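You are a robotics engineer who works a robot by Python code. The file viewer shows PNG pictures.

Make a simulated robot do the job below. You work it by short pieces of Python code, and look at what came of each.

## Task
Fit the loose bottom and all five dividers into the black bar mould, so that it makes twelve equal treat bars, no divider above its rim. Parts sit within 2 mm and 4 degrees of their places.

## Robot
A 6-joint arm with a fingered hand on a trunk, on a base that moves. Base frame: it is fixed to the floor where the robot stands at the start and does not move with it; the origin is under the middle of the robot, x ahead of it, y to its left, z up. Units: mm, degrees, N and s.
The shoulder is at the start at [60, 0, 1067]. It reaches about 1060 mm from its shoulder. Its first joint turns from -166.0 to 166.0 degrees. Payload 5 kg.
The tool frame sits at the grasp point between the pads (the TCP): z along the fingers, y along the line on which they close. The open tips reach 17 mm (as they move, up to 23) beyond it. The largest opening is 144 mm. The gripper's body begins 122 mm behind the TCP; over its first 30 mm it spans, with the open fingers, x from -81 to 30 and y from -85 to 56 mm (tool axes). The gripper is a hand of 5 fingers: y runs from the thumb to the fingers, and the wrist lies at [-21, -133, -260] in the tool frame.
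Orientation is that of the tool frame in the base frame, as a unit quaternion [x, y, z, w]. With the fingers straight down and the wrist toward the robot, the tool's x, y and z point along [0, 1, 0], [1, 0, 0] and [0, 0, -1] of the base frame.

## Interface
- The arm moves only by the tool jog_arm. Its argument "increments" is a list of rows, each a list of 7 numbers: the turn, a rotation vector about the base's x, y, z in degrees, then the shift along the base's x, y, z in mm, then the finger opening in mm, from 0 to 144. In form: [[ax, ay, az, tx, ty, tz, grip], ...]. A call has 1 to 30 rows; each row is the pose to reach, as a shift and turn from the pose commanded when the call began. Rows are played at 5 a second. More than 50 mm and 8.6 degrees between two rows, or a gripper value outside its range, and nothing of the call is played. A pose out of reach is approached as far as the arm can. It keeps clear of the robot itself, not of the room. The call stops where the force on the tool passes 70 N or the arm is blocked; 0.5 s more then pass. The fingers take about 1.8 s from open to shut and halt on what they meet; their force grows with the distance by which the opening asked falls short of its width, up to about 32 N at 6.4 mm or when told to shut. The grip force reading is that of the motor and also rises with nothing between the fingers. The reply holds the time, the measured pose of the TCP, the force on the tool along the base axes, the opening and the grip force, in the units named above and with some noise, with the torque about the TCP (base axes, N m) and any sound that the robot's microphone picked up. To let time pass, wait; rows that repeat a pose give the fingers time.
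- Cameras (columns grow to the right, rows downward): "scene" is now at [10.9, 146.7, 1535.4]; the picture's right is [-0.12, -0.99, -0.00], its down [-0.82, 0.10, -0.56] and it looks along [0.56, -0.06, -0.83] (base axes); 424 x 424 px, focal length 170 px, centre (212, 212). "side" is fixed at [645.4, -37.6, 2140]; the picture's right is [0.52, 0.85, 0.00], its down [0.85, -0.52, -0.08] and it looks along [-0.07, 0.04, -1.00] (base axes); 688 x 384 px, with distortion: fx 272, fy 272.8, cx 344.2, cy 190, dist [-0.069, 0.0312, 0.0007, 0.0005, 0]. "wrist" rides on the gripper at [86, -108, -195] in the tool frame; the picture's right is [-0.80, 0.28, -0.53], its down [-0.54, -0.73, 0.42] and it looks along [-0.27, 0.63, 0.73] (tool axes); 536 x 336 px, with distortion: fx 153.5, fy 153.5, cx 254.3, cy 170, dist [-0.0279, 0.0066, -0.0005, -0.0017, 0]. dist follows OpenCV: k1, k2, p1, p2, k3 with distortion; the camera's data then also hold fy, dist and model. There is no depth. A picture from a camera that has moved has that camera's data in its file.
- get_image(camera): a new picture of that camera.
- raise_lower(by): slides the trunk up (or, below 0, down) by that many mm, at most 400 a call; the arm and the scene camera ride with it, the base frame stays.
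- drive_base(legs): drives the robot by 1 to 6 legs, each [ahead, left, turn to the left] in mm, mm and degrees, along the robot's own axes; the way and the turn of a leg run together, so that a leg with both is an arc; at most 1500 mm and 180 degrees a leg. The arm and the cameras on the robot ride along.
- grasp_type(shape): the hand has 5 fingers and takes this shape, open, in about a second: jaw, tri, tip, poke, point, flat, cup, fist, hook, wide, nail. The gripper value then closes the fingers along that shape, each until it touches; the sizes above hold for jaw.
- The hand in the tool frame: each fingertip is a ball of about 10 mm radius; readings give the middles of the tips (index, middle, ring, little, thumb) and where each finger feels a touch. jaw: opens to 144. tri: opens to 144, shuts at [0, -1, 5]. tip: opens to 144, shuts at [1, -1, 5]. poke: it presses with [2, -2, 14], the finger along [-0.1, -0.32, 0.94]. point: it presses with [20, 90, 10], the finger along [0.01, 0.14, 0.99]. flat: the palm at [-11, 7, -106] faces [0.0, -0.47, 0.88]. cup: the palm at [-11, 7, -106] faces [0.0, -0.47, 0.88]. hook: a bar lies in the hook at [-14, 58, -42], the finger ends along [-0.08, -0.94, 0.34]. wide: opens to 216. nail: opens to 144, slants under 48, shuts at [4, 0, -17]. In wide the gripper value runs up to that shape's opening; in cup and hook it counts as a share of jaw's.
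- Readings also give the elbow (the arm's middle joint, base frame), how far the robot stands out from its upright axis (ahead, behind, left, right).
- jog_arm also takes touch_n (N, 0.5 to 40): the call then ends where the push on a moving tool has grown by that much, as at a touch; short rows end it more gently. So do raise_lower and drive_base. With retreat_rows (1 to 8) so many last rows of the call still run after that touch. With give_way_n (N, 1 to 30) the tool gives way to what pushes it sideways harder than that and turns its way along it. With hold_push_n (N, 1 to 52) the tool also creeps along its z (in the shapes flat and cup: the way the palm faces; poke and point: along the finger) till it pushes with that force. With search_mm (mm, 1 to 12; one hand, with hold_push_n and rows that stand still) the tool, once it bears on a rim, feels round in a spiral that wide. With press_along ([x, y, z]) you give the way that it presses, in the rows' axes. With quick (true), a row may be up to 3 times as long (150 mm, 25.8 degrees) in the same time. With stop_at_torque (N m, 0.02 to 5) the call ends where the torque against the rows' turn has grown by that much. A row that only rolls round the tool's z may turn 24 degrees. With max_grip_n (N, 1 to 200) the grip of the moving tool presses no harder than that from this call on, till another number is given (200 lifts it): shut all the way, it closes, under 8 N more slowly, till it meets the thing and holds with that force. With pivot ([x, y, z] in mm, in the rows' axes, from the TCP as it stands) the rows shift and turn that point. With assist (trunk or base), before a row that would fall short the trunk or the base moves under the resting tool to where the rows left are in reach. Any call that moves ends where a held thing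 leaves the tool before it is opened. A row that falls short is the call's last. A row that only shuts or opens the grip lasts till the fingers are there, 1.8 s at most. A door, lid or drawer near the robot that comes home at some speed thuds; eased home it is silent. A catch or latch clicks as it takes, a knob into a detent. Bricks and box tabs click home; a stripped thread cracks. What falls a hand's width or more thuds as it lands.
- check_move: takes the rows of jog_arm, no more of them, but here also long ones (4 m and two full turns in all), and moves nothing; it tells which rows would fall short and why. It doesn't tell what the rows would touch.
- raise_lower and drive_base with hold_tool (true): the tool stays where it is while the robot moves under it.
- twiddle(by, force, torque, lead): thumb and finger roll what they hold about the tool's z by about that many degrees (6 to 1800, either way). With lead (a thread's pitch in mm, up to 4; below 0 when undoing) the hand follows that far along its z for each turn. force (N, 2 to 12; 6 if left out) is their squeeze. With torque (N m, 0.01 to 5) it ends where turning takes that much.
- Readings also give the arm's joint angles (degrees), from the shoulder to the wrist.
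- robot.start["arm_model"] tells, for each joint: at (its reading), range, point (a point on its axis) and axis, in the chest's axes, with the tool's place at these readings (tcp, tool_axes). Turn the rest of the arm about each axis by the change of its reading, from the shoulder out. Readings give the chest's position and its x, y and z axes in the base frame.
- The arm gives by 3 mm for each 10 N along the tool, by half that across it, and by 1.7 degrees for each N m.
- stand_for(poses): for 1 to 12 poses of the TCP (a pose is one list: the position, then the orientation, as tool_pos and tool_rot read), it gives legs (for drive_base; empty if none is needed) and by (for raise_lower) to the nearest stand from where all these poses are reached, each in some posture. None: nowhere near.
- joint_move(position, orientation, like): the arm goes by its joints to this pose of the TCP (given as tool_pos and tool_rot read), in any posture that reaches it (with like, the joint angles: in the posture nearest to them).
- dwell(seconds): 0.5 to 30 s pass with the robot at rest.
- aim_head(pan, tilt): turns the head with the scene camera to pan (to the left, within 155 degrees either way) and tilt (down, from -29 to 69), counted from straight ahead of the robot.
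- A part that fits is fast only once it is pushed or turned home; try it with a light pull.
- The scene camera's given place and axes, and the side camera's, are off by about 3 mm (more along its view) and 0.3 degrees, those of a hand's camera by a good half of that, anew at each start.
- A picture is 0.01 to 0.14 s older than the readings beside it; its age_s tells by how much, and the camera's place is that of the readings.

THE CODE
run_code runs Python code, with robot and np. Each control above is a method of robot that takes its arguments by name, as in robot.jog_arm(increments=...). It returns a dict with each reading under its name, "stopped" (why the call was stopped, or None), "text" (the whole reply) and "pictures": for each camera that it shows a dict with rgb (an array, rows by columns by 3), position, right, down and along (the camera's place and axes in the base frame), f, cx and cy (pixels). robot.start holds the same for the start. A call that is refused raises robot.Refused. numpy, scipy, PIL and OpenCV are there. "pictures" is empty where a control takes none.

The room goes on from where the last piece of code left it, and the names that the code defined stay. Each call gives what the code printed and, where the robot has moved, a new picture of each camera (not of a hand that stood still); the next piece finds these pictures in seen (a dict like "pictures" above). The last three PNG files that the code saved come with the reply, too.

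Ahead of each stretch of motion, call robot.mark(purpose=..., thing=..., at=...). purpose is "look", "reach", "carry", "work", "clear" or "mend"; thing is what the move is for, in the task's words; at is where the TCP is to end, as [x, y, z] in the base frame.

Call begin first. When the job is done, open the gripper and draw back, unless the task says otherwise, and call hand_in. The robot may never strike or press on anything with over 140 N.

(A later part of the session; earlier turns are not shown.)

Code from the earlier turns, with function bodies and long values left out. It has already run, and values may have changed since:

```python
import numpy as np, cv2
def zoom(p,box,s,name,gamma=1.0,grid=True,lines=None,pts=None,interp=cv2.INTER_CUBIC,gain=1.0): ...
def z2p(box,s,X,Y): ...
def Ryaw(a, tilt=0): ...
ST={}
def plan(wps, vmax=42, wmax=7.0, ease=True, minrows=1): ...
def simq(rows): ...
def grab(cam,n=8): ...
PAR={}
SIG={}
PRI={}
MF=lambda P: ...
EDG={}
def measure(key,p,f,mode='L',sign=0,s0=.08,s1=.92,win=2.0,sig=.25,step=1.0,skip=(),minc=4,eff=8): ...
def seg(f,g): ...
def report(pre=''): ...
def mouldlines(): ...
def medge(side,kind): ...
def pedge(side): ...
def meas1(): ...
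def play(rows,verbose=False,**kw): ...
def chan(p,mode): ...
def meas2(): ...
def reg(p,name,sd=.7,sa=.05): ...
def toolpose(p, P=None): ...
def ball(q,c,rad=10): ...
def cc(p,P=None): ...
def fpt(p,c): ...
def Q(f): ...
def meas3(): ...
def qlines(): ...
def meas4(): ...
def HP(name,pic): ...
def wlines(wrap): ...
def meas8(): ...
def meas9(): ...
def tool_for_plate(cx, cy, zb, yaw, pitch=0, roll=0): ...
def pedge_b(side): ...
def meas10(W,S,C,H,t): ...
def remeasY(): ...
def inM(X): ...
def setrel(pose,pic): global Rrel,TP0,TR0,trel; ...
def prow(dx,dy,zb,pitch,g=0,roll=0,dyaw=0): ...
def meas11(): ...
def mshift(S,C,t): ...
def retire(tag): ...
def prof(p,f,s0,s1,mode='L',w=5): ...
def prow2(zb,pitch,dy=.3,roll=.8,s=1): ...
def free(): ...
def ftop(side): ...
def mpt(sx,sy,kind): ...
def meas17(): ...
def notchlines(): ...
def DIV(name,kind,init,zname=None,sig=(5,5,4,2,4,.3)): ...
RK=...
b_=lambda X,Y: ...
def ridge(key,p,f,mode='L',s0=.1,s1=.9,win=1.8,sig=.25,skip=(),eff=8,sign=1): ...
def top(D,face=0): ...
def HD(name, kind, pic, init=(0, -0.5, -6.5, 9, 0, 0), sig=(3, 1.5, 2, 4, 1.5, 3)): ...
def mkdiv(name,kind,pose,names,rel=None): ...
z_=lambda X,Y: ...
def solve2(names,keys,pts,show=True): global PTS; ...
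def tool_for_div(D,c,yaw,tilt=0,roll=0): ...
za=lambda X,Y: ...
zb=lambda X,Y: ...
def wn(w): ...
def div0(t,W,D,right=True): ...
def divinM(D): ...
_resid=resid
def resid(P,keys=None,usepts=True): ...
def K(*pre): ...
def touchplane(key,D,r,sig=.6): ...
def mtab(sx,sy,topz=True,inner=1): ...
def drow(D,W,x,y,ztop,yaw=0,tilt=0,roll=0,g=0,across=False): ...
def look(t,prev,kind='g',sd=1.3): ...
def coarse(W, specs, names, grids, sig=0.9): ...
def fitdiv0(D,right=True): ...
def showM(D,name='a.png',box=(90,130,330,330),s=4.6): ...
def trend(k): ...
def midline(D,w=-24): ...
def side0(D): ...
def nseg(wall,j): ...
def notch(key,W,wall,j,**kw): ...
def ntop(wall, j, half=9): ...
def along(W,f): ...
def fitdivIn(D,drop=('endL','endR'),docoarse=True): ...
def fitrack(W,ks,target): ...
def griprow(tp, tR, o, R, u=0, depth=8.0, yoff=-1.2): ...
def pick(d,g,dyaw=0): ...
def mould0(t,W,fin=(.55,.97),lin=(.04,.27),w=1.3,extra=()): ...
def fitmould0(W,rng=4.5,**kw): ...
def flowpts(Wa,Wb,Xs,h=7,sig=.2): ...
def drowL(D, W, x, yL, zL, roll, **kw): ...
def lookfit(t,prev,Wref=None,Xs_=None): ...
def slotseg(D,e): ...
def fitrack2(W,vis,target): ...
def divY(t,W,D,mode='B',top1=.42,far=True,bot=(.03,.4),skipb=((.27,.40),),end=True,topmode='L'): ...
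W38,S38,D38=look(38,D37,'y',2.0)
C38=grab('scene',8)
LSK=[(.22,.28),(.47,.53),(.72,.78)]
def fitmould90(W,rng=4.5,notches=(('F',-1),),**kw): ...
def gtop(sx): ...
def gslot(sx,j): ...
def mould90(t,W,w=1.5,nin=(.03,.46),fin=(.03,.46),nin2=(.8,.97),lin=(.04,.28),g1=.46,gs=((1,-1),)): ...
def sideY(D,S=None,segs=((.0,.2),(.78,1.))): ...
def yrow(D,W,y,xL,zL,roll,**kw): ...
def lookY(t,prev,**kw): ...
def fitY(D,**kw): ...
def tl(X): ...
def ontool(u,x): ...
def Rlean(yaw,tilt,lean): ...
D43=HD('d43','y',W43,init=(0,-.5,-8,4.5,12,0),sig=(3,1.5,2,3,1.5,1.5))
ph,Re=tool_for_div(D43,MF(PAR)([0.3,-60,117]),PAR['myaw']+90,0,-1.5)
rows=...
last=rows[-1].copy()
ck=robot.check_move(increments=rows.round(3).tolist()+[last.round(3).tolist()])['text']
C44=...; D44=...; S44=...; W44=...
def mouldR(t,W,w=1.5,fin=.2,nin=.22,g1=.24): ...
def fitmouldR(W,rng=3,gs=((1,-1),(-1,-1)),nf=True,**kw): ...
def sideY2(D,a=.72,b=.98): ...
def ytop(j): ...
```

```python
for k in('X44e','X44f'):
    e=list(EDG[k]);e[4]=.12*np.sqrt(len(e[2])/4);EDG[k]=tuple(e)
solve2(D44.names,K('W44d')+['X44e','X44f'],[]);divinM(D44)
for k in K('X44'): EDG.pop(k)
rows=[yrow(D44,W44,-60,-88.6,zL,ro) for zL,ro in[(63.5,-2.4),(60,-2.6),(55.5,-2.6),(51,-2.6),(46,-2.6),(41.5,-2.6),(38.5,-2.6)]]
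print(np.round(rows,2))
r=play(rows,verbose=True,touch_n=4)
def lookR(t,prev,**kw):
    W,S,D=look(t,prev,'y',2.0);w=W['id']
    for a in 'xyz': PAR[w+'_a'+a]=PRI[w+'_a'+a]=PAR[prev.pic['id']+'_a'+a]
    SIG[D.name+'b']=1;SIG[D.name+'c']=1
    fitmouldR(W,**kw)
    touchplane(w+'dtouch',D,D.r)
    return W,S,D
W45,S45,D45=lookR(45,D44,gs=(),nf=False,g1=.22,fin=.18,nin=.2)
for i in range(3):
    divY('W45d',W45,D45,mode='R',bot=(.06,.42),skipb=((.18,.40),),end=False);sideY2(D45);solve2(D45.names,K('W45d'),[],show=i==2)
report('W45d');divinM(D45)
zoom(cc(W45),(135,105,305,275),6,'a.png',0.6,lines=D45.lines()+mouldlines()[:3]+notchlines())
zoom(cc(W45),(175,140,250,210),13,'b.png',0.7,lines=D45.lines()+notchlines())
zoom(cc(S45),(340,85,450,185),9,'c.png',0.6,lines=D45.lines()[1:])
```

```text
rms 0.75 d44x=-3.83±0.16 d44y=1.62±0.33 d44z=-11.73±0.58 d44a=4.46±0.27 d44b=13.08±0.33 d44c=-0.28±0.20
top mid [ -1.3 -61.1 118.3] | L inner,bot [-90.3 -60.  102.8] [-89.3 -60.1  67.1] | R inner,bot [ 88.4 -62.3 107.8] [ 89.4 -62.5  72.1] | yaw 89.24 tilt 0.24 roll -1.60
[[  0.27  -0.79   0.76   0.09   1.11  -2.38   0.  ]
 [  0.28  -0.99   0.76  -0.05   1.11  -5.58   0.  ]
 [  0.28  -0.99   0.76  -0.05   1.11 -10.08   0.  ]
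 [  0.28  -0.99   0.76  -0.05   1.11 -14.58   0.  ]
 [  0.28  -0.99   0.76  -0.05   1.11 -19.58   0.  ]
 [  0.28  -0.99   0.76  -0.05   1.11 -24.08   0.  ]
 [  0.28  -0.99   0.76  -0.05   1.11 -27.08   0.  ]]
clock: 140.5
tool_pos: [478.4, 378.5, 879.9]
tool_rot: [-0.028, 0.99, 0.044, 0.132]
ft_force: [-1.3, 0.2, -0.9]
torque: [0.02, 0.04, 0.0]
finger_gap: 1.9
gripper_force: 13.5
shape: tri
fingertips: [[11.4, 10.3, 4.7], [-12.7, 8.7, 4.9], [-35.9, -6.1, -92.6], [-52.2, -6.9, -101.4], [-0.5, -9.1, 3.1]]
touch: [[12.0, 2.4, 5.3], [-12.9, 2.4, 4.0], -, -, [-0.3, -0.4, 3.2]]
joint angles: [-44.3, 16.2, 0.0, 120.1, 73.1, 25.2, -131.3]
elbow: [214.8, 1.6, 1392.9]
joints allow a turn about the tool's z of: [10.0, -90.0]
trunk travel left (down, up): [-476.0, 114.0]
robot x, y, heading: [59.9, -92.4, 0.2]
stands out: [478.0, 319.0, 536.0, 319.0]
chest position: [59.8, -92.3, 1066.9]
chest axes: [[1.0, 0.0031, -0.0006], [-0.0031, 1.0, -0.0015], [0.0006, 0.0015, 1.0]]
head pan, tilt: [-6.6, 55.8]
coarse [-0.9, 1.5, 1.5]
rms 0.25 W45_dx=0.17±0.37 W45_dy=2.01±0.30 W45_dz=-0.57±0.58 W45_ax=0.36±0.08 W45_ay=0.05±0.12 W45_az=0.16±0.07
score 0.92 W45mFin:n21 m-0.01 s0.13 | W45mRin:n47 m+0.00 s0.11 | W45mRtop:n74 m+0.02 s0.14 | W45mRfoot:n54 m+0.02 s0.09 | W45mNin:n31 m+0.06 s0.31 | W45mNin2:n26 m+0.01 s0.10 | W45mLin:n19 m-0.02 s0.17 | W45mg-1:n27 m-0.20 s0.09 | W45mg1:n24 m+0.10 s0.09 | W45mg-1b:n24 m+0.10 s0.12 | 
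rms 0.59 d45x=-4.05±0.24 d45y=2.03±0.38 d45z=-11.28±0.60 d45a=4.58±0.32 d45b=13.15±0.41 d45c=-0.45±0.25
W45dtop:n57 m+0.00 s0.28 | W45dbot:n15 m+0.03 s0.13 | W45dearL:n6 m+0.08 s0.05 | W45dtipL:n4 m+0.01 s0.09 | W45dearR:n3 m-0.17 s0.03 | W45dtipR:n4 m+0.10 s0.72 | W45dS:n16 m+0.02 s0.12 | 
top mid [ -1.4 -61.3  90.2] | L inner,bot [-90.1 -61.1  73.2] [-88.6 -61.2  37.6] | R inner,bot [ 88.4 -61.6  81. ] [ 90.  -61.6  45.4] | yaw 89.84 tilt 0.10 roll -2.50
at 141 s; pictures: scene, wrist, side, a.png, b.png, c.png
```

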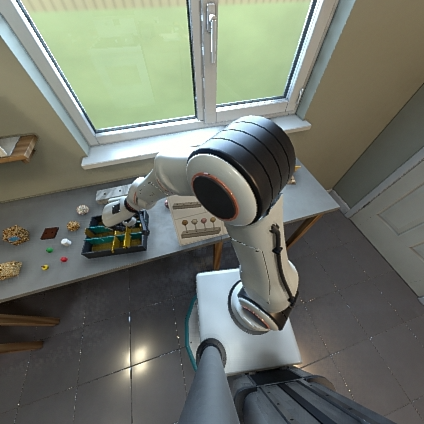

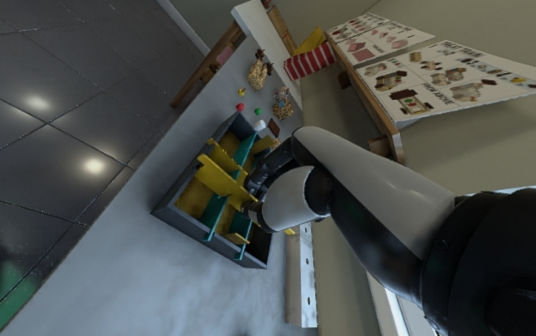

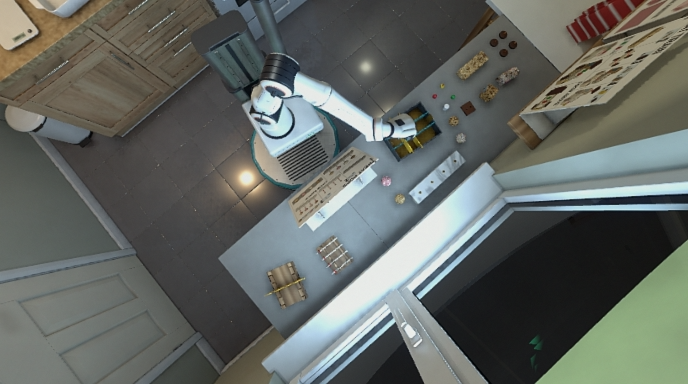

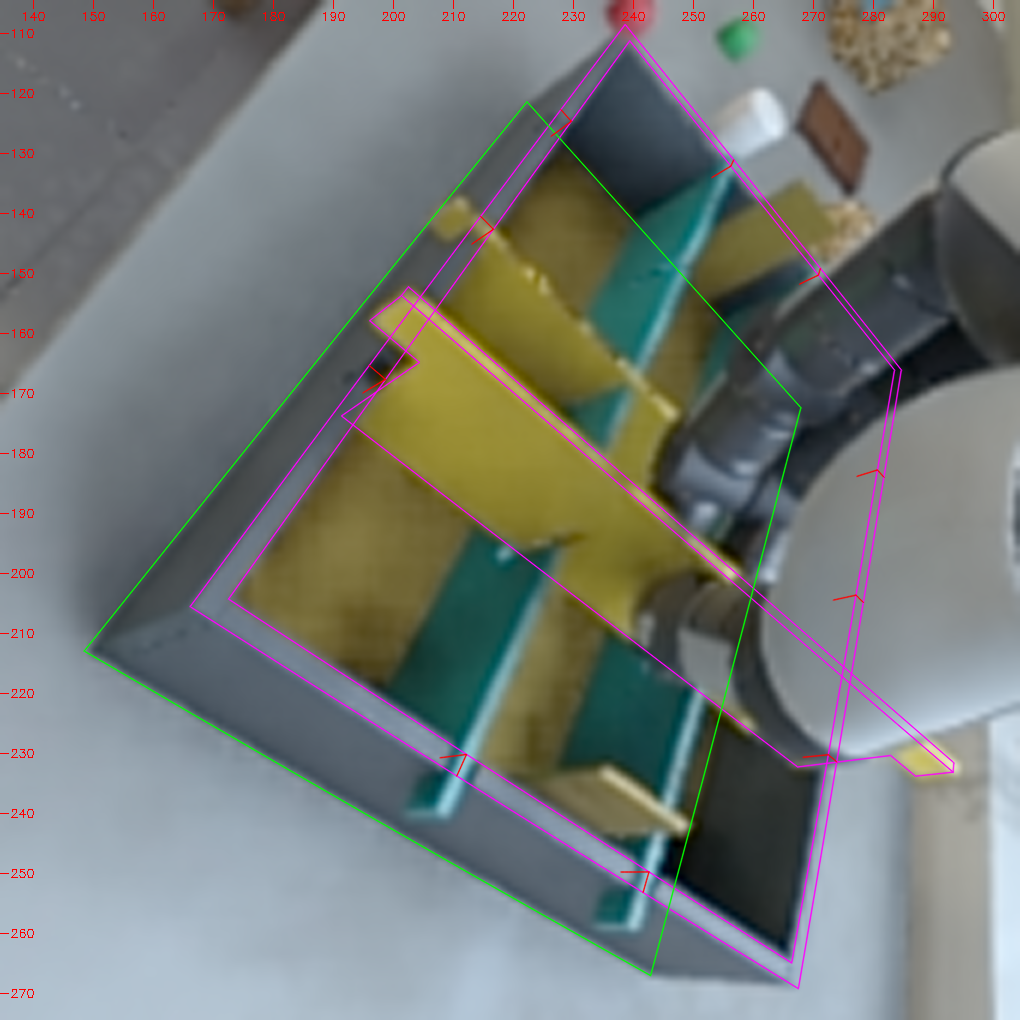

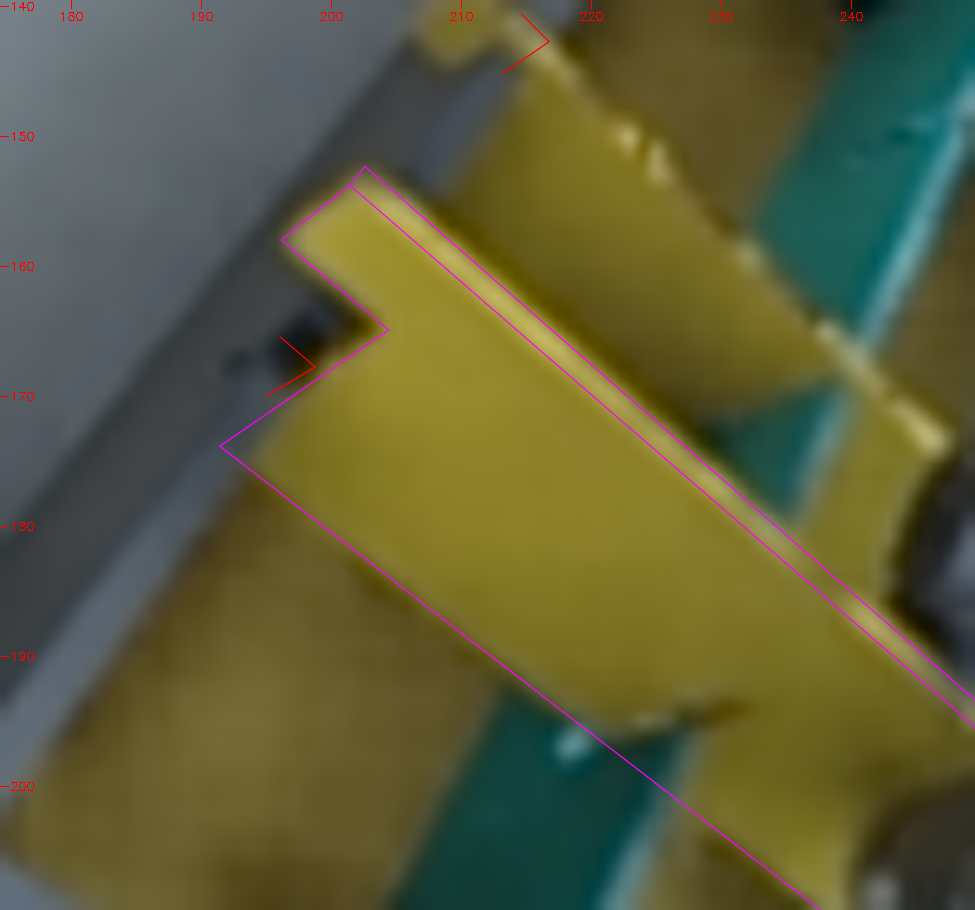

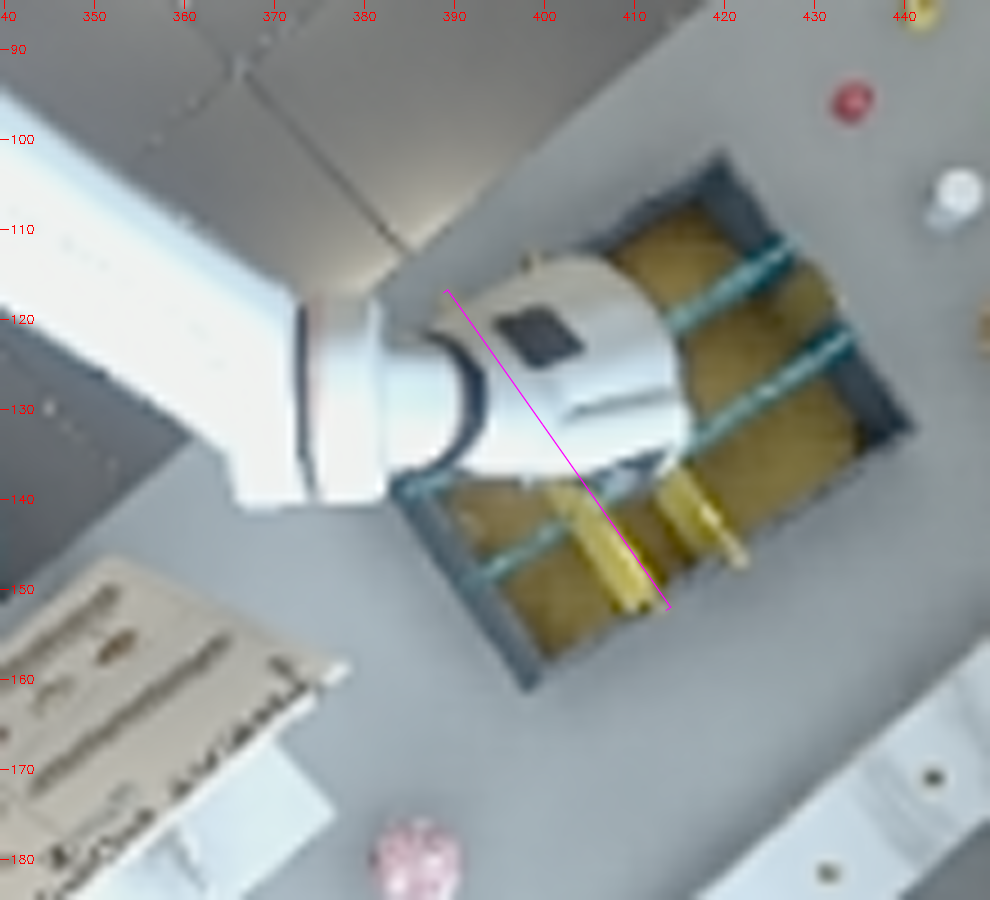

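```python
rows=[yrow(D45,W45,-60.3,xL,zL,ro) for xL,zL,ro in[(-89.5,37.3,-2.3),(-89.9,36,-1.5),(-89.8,33.5,-.6),(-89.5,30,0),(-89.3,25,0),(-89.2,20,0),(-89.2,15.5,0),(-89.2,11.5,0),(-89.2,9,0),(-89.2,7,0),(-89.2,5,0),(-89.2,3.5,0)]]
print(np.round(rows,2)[[0,3,-1]])
r=play(rows,verbose=True,touch_n=5)
W46,S46,D46=lookR(46,D45,gs=(),nf=False,g1=.21,fin=.18,nin=.2)
for i in range(3):
    divY('W46d',W46,D46,mode='R',bot=None,end=False,far=False);sideY2(D46,.72,.92);solve2(D46.names,K('W46d'),[],show=i==2)
report('W46d');divinM(D46)
zoom(cc(W46),(140,90,320,280),5.5,'a.png',0.6,lines=D46.lines()+mouldlines()[:2]+notchlines())
zoom(cc(W46),(185,120,260,200),12,'b.png',0.7)
zoom(cc(W46),(255,205,315,255),14,'c.png',0.7)
```

```text
[[  0.1    0.2    0.16  -0.82   0.98  -0.59   0.  ]
 [  0.01   2.5    0.15   0.72   1.05 -11.4    0.  ]
 [  0.01   2.5    0.15   1.02   1.06 -37.9    0.  ]]
clock: 143.0
tool_pos: [479.5, 380.7, 852.7]
tool_rot: [-0.028, 0.992, 0.047, 0.109]
ft_force: [1.2, 3.5, 0.0]
torque: [0.03, 0.09, -0.05]
finger_gap: 1.1
gripper_force: 13.9
shape: tri
fingertips: [[11.0, 9.0, 4.7], [-11.8, 9.4, 5.1], [-35.9, -6.1, -92.6], [-52.2, -6.9, -101.4], [-0.5, -9.1, 3.1]]
touch: [[11.8, 1.6, 4.2], [-11.8, 2.3, 3.9], -, -, [-0.1, -0.4, 4.2]]
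joint angles: [-43.2, 20.4, 0.0, 118.8, 76.4, 27.7, -135.8]
elbow: [236.6, 16.1, 1382.2]
joints allow a turn about the tool's z of: [10.0, -90.0]
trunk travel left (down, up): [-476.0, 114.0]
robot x, y, heading: [59.9, -92.3, 0.2]
stands out: [483.0, 319.0, 537.0, 319.0]
chest position: [60.0, -92.0, 1066.9]
chest axes: [[1.0, 0.0032, -0.0007], [-0.0032, 1.0, -0.0018], [0.0007, 0.0018, 1.0]]
head pan, tilt: [-6.6, 55.8]
stopped in row 10: the force on the tool changed by as much as was asked; the commanded pose now lies on the row's line, as far along as the tool got
coarse [-3.0, 0.4, 3.2]
rms 0.35 W46_dx=-1.26±0.33 W46_dy=1.06±0.25 W46_dz=1.22±0.52 W46_ax=0.23±0.07 W46_ay=0.09±0.11 W46_az=0.15±0.06
score 0.92 W46mFin:n23 m-0.10 s0.13 | W46mRin:n51 m-0.01 s0.10 | W46mRtop:n80 m-0.00 s0.15 | W46mRfoot:n58 m-0.01 s0.08 | W46mNin:n32 m-0.17 s0.37 | W46mNin2:n26 m-0.10 s0.09 | W46mLin:n20 m+0.11 s0.24 | W46mg-1:n26 m+0.10 s0.08 | W46mg1:n20 m+0.10 s0.50 | W46mg-1b:n22 m+0.30 s0.10 | 
  few W46dearL
rms 0.66 d46x=-4.80±0.37 d46y=2.53±0.48 d46z=-11.42±0.74 d46a=4.44±1.32 d46b=16.50±0.99 d46c=0.77±0.65
W46dtop:n55 m-0.00 s0.21 | W46dearL:n6 m+0.05 s0.05 | W46dtipL:n5 m-0.02 s0.18 | W46dS:n12 m+0.10 s0.21 | 
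top mid [  1.4 -60.1  64. ] | L inner,bot [-88.6 -62.   56.6] [-90.8 -61.7  21. ] | R inner,bot [ 89.7 -58.   45.3] [ 87.5 -57.7   9.7] | yaw 91.25 tilt -0.48 roll 3.63
at 143 s; pictures: scene, wrist, side, a.png, b.png, c.png
```

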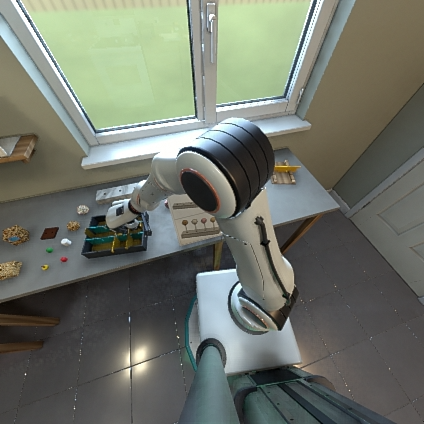

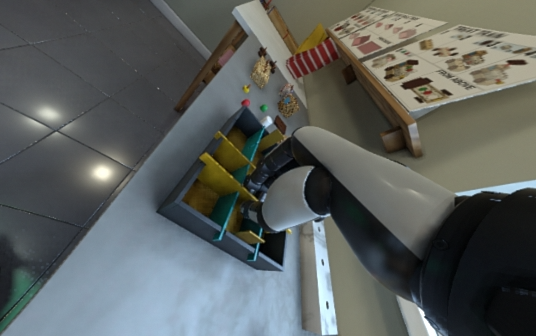

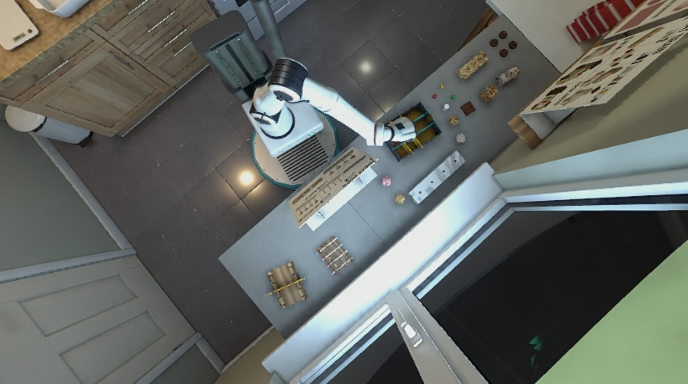

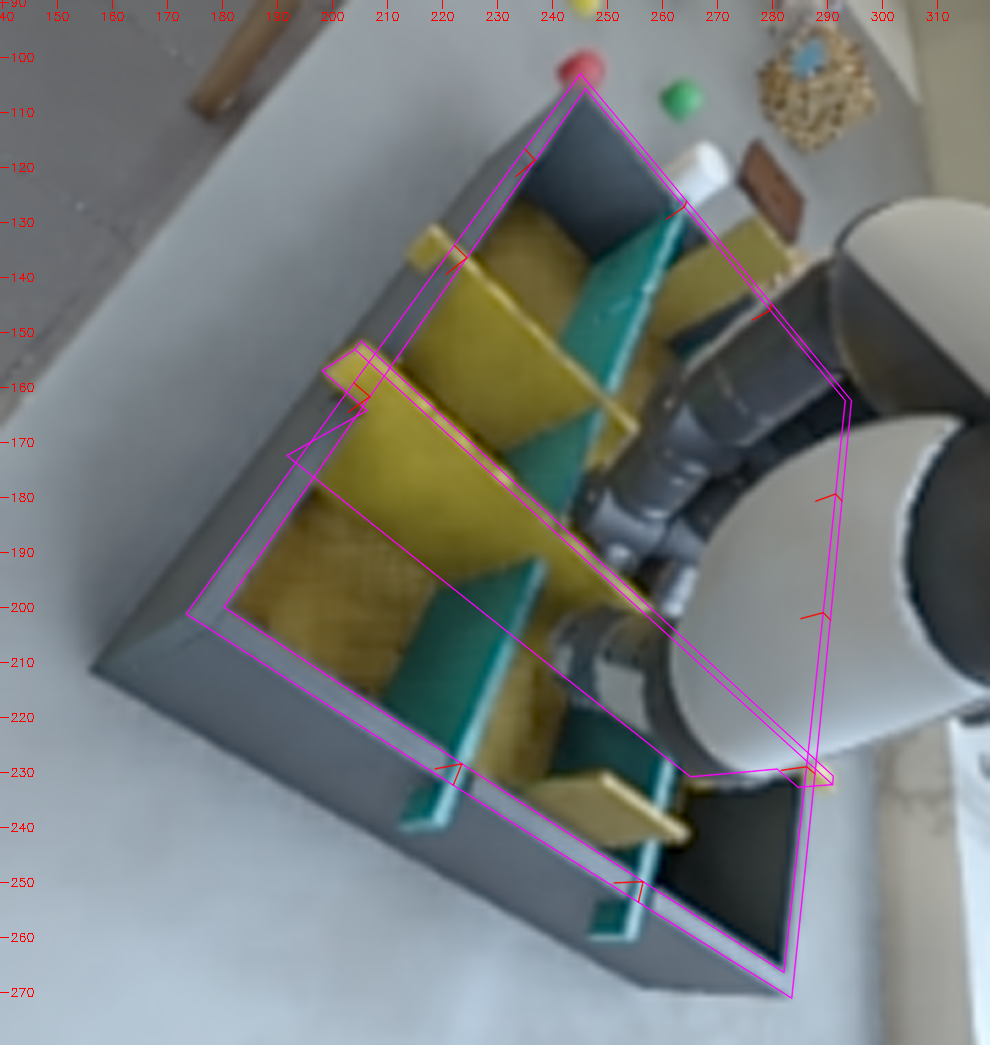

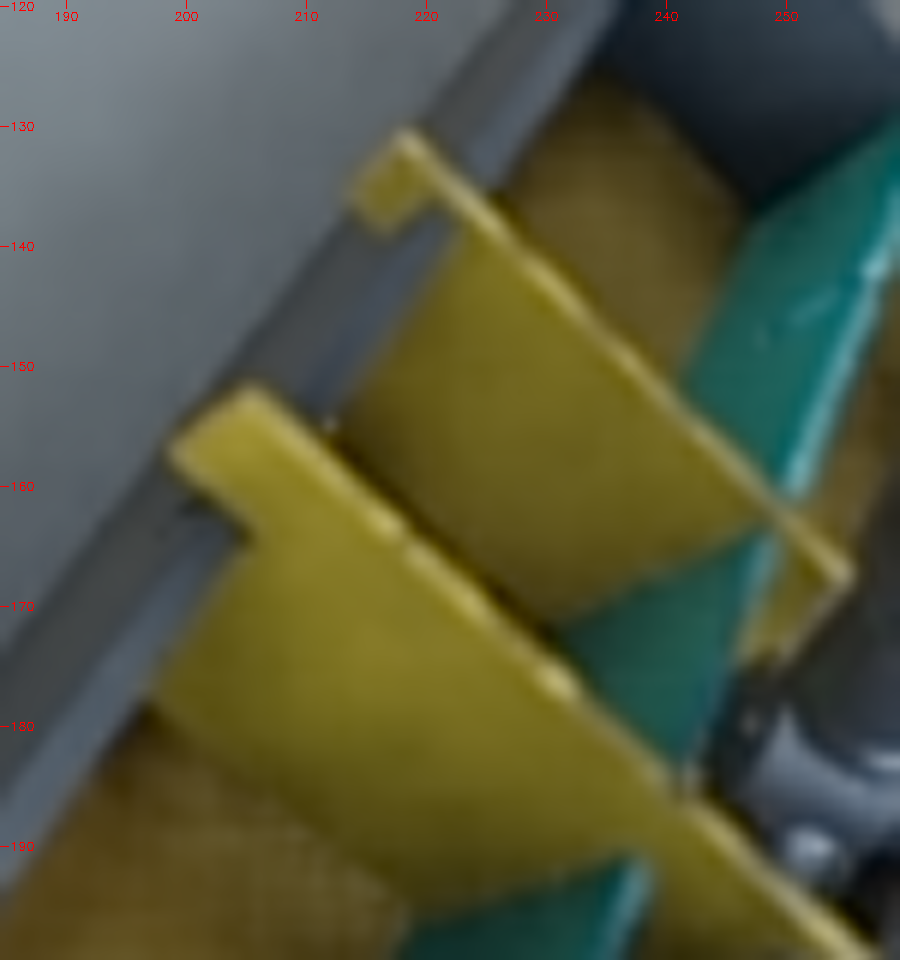

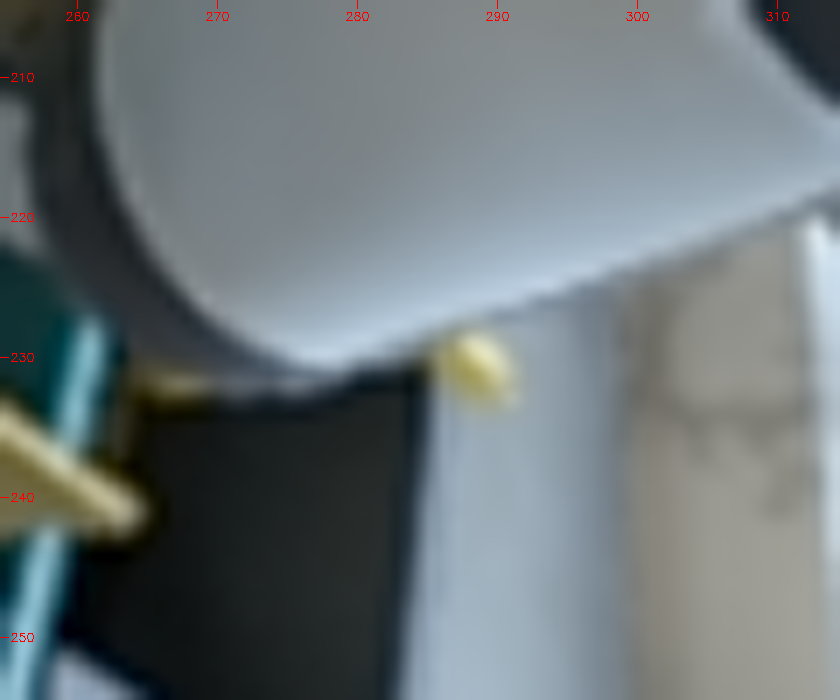

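```python
C46=grab('scene',12)
SIG['d46b']=5
measure('W46dC',C46,top(D46,1),'Y',s0=.03,s1=.25,win=1.5,sig=.12,eff=4)
pts=[(W46,D46(-1,'tip'),z2p((255,205),14,512,400),.6)]
for i in range(3):
    divY('W46d',W46,D46,mode='R',bot=(.1,.25),skipb=(),end=False,far=False);sideY2(D46,.72,.92);measure('W46dC',C46,top(D46,1),'Y',s0=.03,s1=.25,win=1.5,sig=.12,eff=4)
    solve2(D46.names,K('W46d'),pts,show=i==2)
report('W46d');divinM(D46)
zoom(cc(W46),(185,140,245,200),16,'a.png',0.7,lines=D46.lines()+[(MF(PAR)([[-94.6,y,56.85],[-89.9,y,56.85]]),(255,0,0)) for y in(-64.25,-55.75)])
zoom(cc(C46),(100,205,150,260),18,'b.png',0.7,lines=D46.lines()[1:]+notchlines())
zoom(cc(S46),(385,110,435,165),16,'c.png',0.7,lines=D46.lines()[1:]+notchlines())
```

```text
rms 0.86 d46x=-4.83±0.27 d46y=2.73±0.31 d46z=-10.92±0.51 d46a=7.09±0.36 d46b=16.31±0.44 d46c=1.19±0.31
W46dtop:n55 m-0.00 s0.22 | W46dbot:n4 m-0.03 s0.10 | W46dearL:n6 m+0.24 s0.05 | W46dtipL:n5 m-0.04 s0.15 | W46dS:n12 m+0.15 s0.22 | W46dC:n9 m+0.08 s0.36 | 
top mid [  1.5 -59.8  63.5] | L inner,bot [-88.4 -61.8  55.9] [-90.6 -63.1  20.3] | R inner,bot [ 89.9 -58.8  45.1] [ 87.8 -60.1   9.5] | yaw 91.08 tilt 2.08 roll 3.48
at 143 s; pictures: a.png, b.png, c.png
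```

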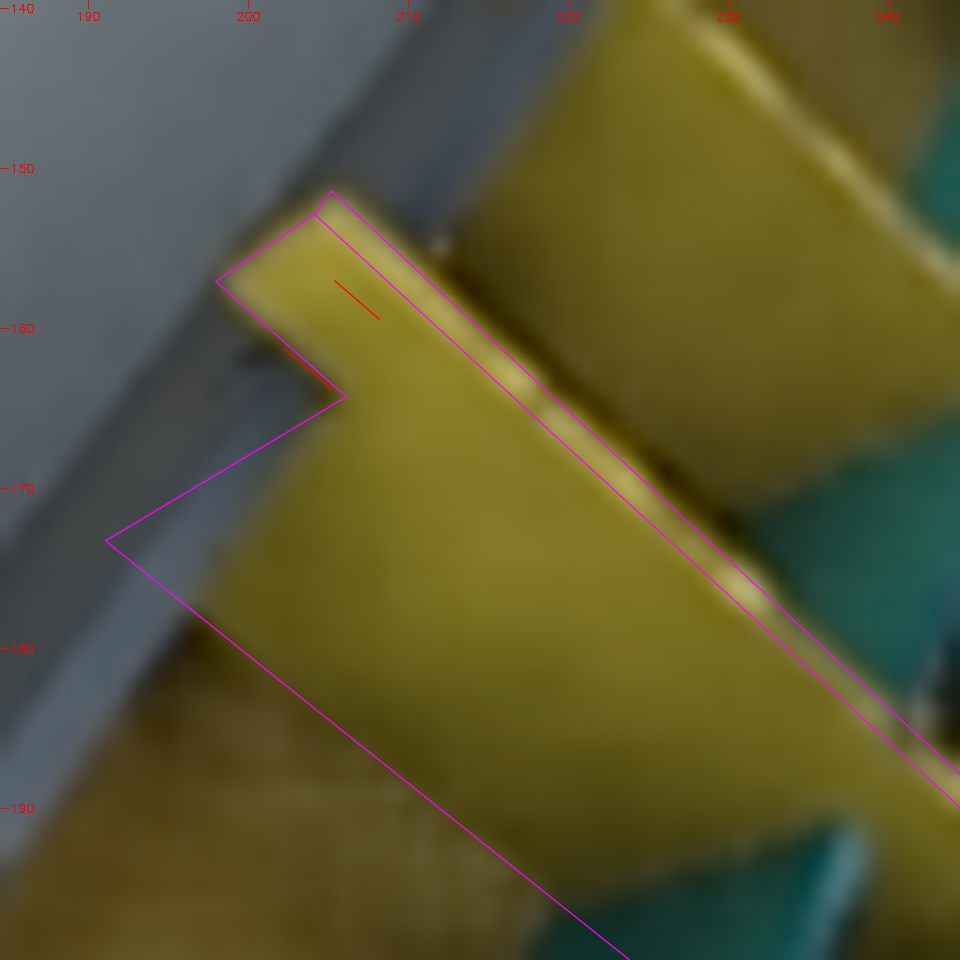

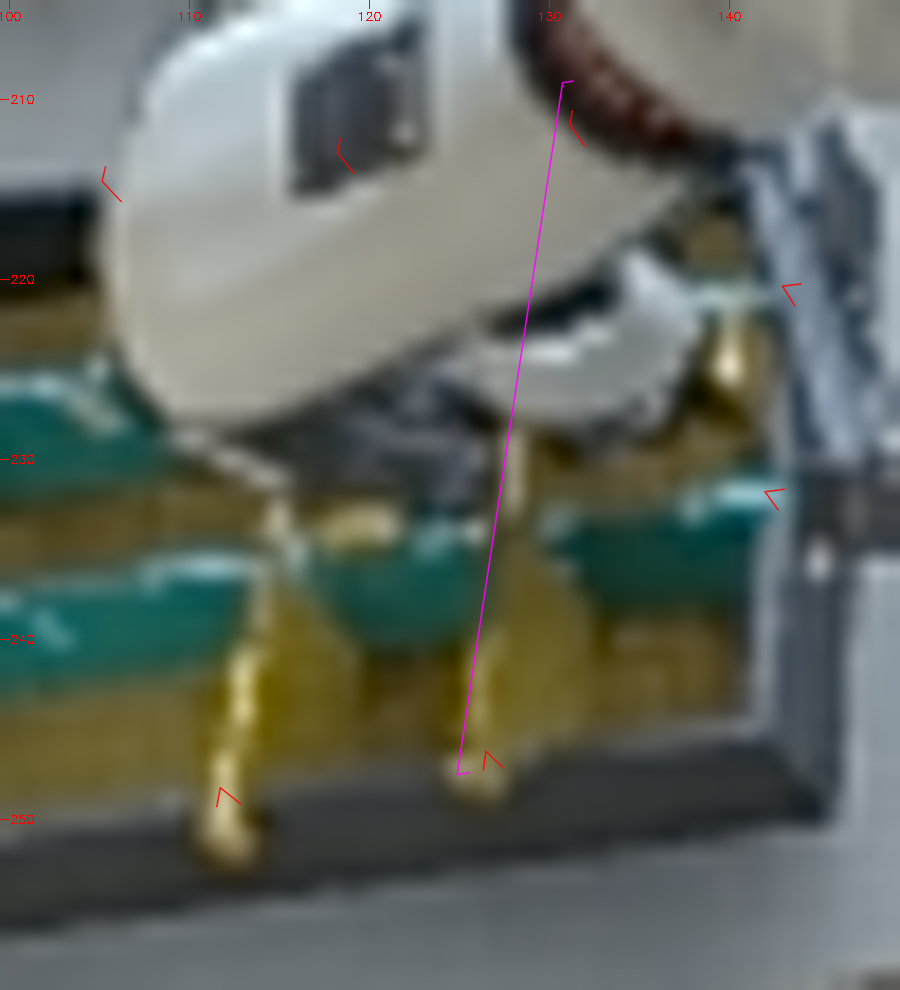

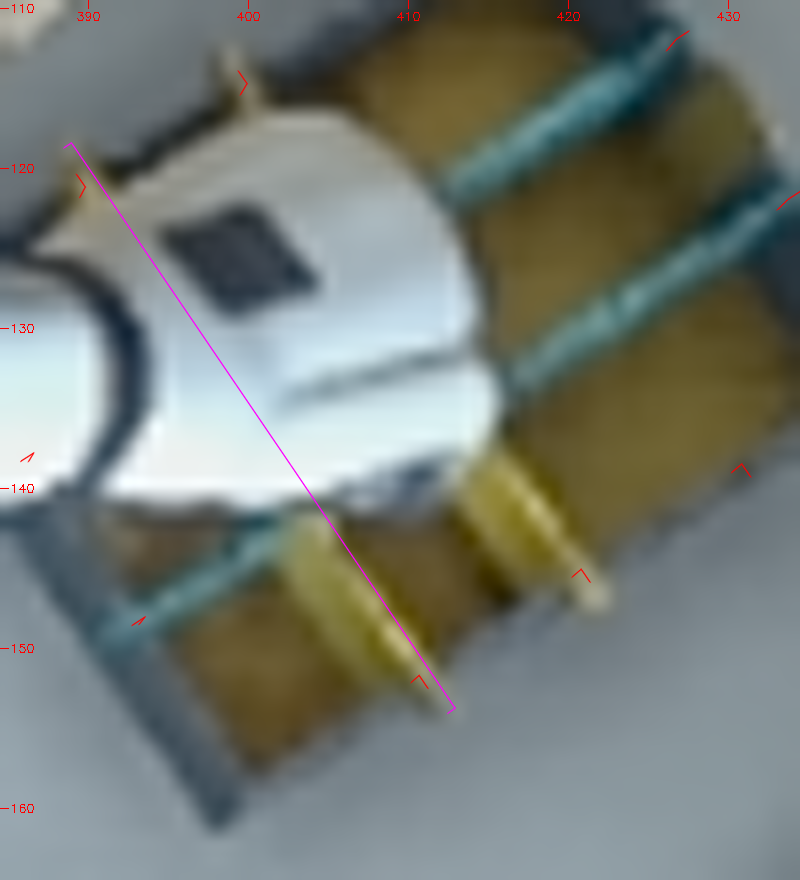

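```python
robot.mark(purpose="mend",thing="second yellow divider",at=[479,381.7,845])
rows=[[0,-.2,-.6,0,1.0,0,0],[0,-1.2,-.8,-.2,1.2,-1.8,0],[0,-2.3,-.8,-.45,1.2,-3.8,0],[0,-3.2,-.8,-.65,1.2,-5.8,0],[0,-3.4,-.8,-.7,1.2,-7.8,0],[0,-3.4,-.8,-.7,1.2,-9.5,0],[0,-3.4,-.8,-.7,1.2,-10.5,0]]
r=play(rows,verbose=True,touch_n=8)
W47,S47,D47=lookR(47,D46,gs=(),nf=False,g1=.21,fin=.18,nin=.2)
SIG['d47b']=3
for i in range(3):
    divY('W47d',W47,D47,mode='R',bot=None,end=False,far=False);EDG.pop('W47dearL',None);sideY2(D47,.72,.92);solve2(D47.names,K('W47d'),[],show=i==2)
report('W47d');divinM(D47)
zoom(cc(W47),(140,90,320,280),5.5,'a.png',0.6,lines=D47.lines()+mouldlines()[:2]+notchlines())
zoom(cc(W47),(185,120,260,200),12,'b.png',0.7)
zoom(cc(W47),(255,205,315,255),14,'c.png',0.7)
```

```text
clock: 144.8
tool_pos: [480.1, 381.4, 844.8]
tool_rot: [-0.022, 0.989, 0.047, 0.138]
ft_force: [0.7, -0.2, 6.0]
torque: [0.07, 0.32, -0.09]
finger_gap: 0.3
gripper_force: 14.1
shape: tri
fingertips: [[11.6, 8.3, 4.8], [-12.3, 9.2, 5.0], [-35.9, -6.1, -92.6], [-52.2, -6.9, -101.4], [-0.7, -10.0, 3.8]]
touch: [[11.9, 1.1, 3.6], [-13.3, 0.7, 4.9], -, -, [-0.2, -2.6, 5.2]]
joint angles: [-44.8, 20.4, 0.0, 120.7, 88.6, 23.8, -146.2]
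elbow: [233.1, 22.0, 1384.7]
joints allow a turn about the tool's z of: [0.0, -90.0]
trunk travel left (down, up): [-476.0, 114.0]
robot x, y, heading: [59.9, -92.4, 0.2]
stands out: [479.0, 319.0, 539.0, 319.0]
chest position: [59.7, -92.6, 1067.0]
chest axes: [[1.0, 0.003, -0.0005], [-0.003, 1.0, -0.0012], [0.0005, 0.0012, 1.0]]
head pan, tilt: [-6.6, 55.8]
coarse [-1.2, 0.1, 1.9]
rms 0.34 W47_dx=-0.20±0.27 W47_dy=0.80±0.23 W47_dz=0.59±0.50 W47_ax=0.23±0.07 W47_ay=0.04±0.11 W47_az=0.12±0.06
score 0.93 W47mFin:n23 m-0.05 s0.14 | W47mRin:n50 m+0.00 s0.09 | W47mRtop:n78 m-0.04 s0.14 | W47mRfoot:n58 m+0.02 s0.09 | W47mNin:n33 m-0.11 s0.30 | W47mNin2:n26 m-0.02 s0.11 | W47mLin:n20 m+0.09 s0.17 | W47mg-1:n27 m+0.20 s0.26 | W47mg1:n21 m-0.10 s0.49 | W47mg-1b:n24 m+0.40 s0.10 | 
rms 0.98 d47x=-4.31±0.36 d47y=1.58±0.48 d47z=-10.83±0.74 d47a=7.78±2.00 d47b=16.31±0.98 d47c=1.67±0.71
W47dtop:n56 m+0.00 s0.09 | W47dtipL:n5 m-0.03 s0.10 | W47dS:n12 m+0.12 s0.50 | 
top mid [  0.3 -59.2  56. ] | L inner,bot [-89.1 -60.4  43.3] [-89.2 -62.1   7.7] | R inner,bot [ 89.6 -59.2  42.7] [ 89.5 -60.9   7. ] | yaw 90.42 tilt 2.74 roll 0.20
at 145 s; pictures: scene, wrist, side, a.png, b.png, c.png
```

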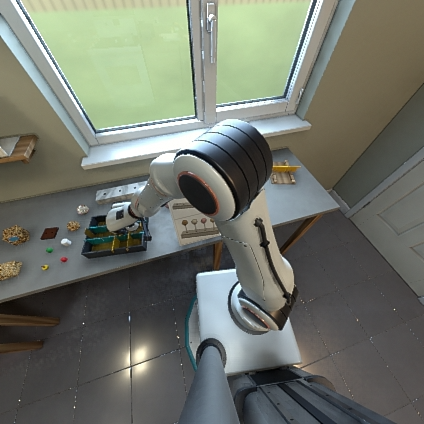

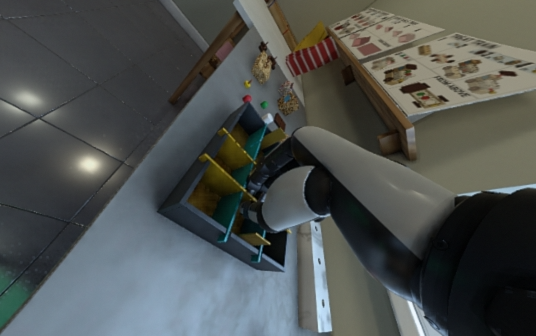

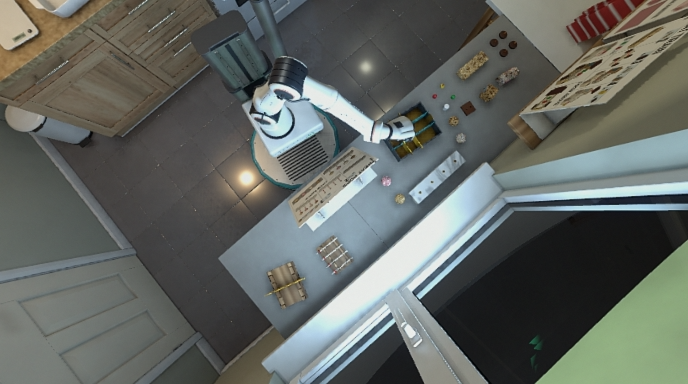

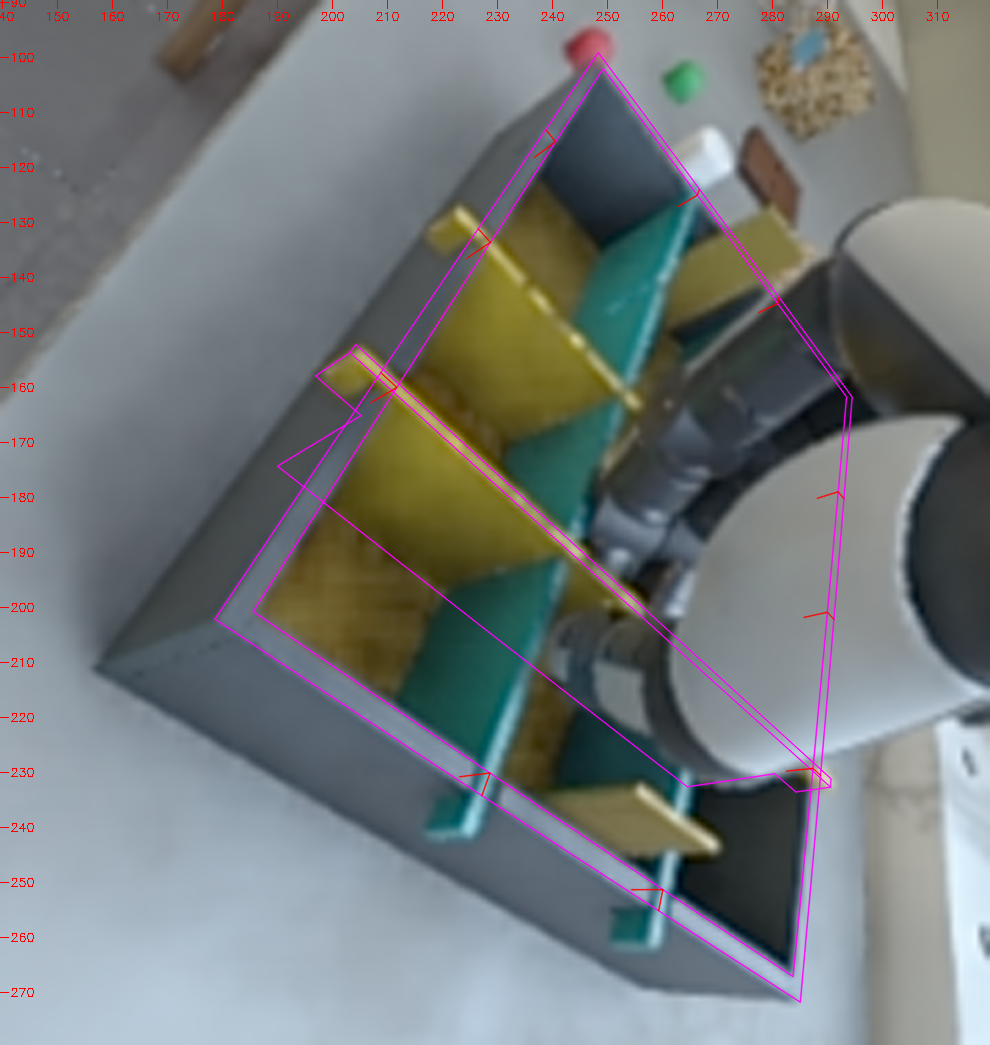

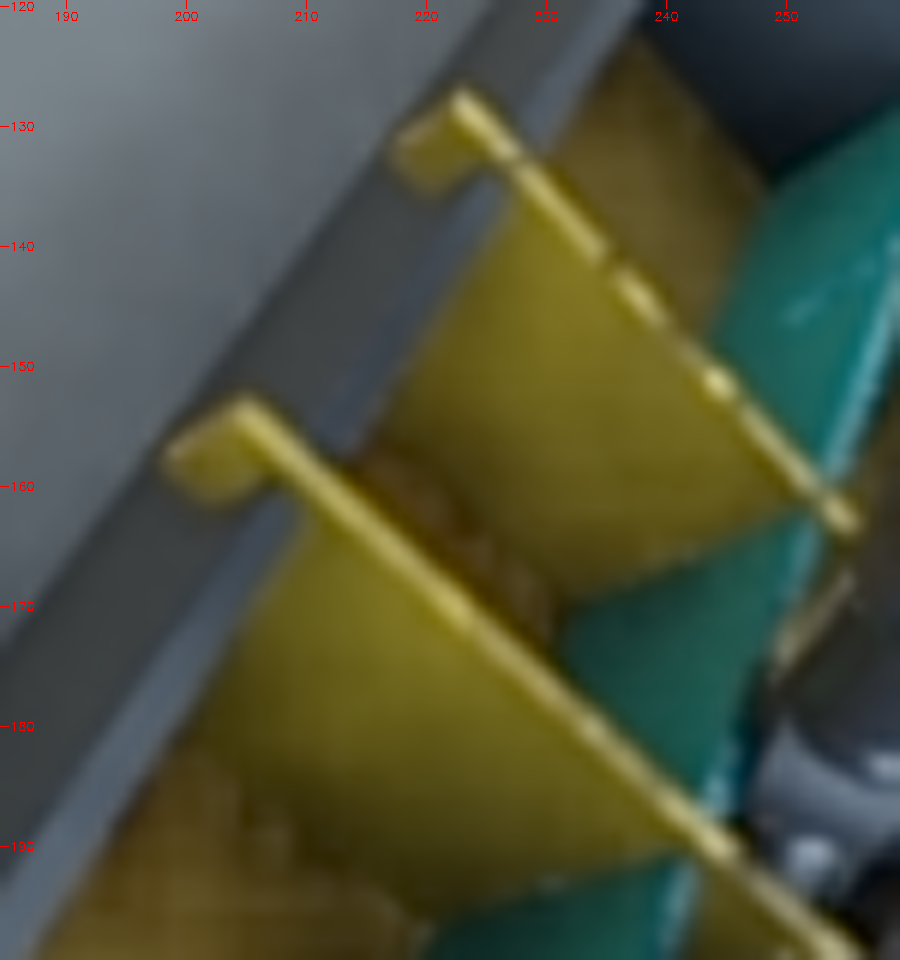

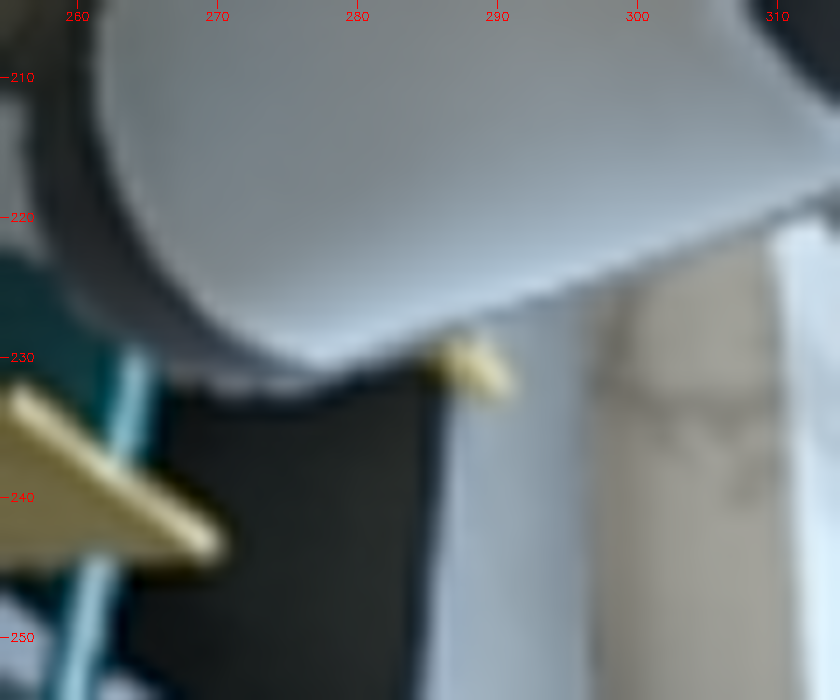

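```python
x,y=PAR['ry2_x'],PAR['ry2_y'];Rr=Ryaw(-7.2,-6.5);p0=ST['cp'].copy()
rows=plan([(p0+[0,0,38],ST['cR'],13),((495,335,1060),Rlean(86,-5,12),14),((585,130,1132),Rlean(62,-6,8),14),((700,-190,1125),Rlean(28,-6,3),14),((x-42,-405,1025),Ryaw(2,-6),14),((x-11,y,930),Rr,14),((x-1,y,888),Rr,14)],vmax=49.5)
rows[:,6]=np.maximum(rows[:,6],13)
print(len(rows)); ck=robot.check_move(increments=rows.round(3).tolist())['text'];print(ck)
for a in simq(rows)[:12]: print(a[:2])
if ck.startswith('every row') and len(rows)<30:
    robot.mark(purpose="clear",thing="second yellow divider",at=list((p0+[0,0,38]).round(1)))
    r=play([[0,0,0,0,0,1.5,13]]*1)
    rows[:,5]-=1.5
    robot.mark(purpose="reach",thing="third yellow divider",at=[x,y,854])
    r=play([[0,0,0,0,0,8,13]]+rows.tolist())
    W48=grab('wrist',16);reg(W48,'W48',1.5)
    S48=grab('side',12);C48=grab('scene',12)
    zoom(cc(W48),(150,110,330,270),6,'a.png',0.7,lines=RK['y2'].lines())
    zoom(cc(S48),(370,95,450,170),12,'b.png',0.6,lines=mouldlines()[:1]+notchlines())
    zoom(cc(C48),(75,200,155,265),12,'c.png',0.6)
```

```text
27
every row is in reach
fingertips at the last pose, as now bent (base frame): [[818.0, -446.0, 882.0], [816.0, -471.0, 882.0], [788.0, -490.0, 978.0], [784.0, -506.0, 986.0], [799.0, -455.0, 881.0]]
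([480.0, 381.0, 869.0], [-45.0, 18.0, 0.0, 120.0, 80.0, 24.0, -138.0])
([480.0, 380.0, 909.0], [-44.0, 13.0, 0.0, 119.0, 66.0, 25.0, -123.0])
([483.0, 373.0, 956.0], [-44.0, 9.0, 0.0, 118.0, 51.0, 29.0, -108.0])
([486.0, 361.0, 1002.0], [-42.0, 4.0, 0.0, 115.0, 39.0, 35.0, -97.0])
([492.0, 344.0, 1046.0], [-40.0, 1.0, 0.0, 113.0, 30.0, 41.0, -90.0])
([504.0, 312.0, 1079.0], [-37.0, -3.0, 0.0, 112.0, 25.0, 46.0, -86.0])
([522.0, 273.0, 1100.0], [-32.0, -6.0, 0.0, 112.0, 23.0, 49.0, -84.0])
([540.0, 232.0, 1115.0], [-26.0, -8.0, 0.0, 112.0, 22.0, 52.0, -84.0])
([560.0, 190.0, 1126.0], [-21.0, -9.0, 0.0, 112.0, 21.0, 55.0, -84.0])
([578.0, 146.0, 1131.0], [-15.0, -10.0, 0.0, 111.0, 21.0, 56.0, -84.0])
([596.0, 102.0, 1132.0], [-9.0, -10.0, 0.0, 111.0, 22.0, 58.0, -86.0])
([613.0, 57.0, 1132.0], [-3.0, -9.0, 0.0, 111.0, 22.0, 59.0, -87.0])
t 145.5 stop: None | pos [480.1, 381.6, 844.9] yaw 93.34 z [ 0.2748  0.0954 -0.9568] | F [1.7, -0.5, 1.9] T [0.07, 0.08, -0.01] | gap 3.1 gf 0.0
    touch: [[23.1, 23.3, -15.6], -, -, -, -]
t 152.4 stop: None | pos [809.5, -457.4, 884.5] yaw -6.89 z [ 0.1052 -0.0163 -0.9943] | F [0.1, -1.0, -0.3] T [-0.02, 0.04, 0.0] | gap 13.6 gf 0.0
at 152 s; pictures: scene, wrist, side, a.png, b.png, c.png
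```

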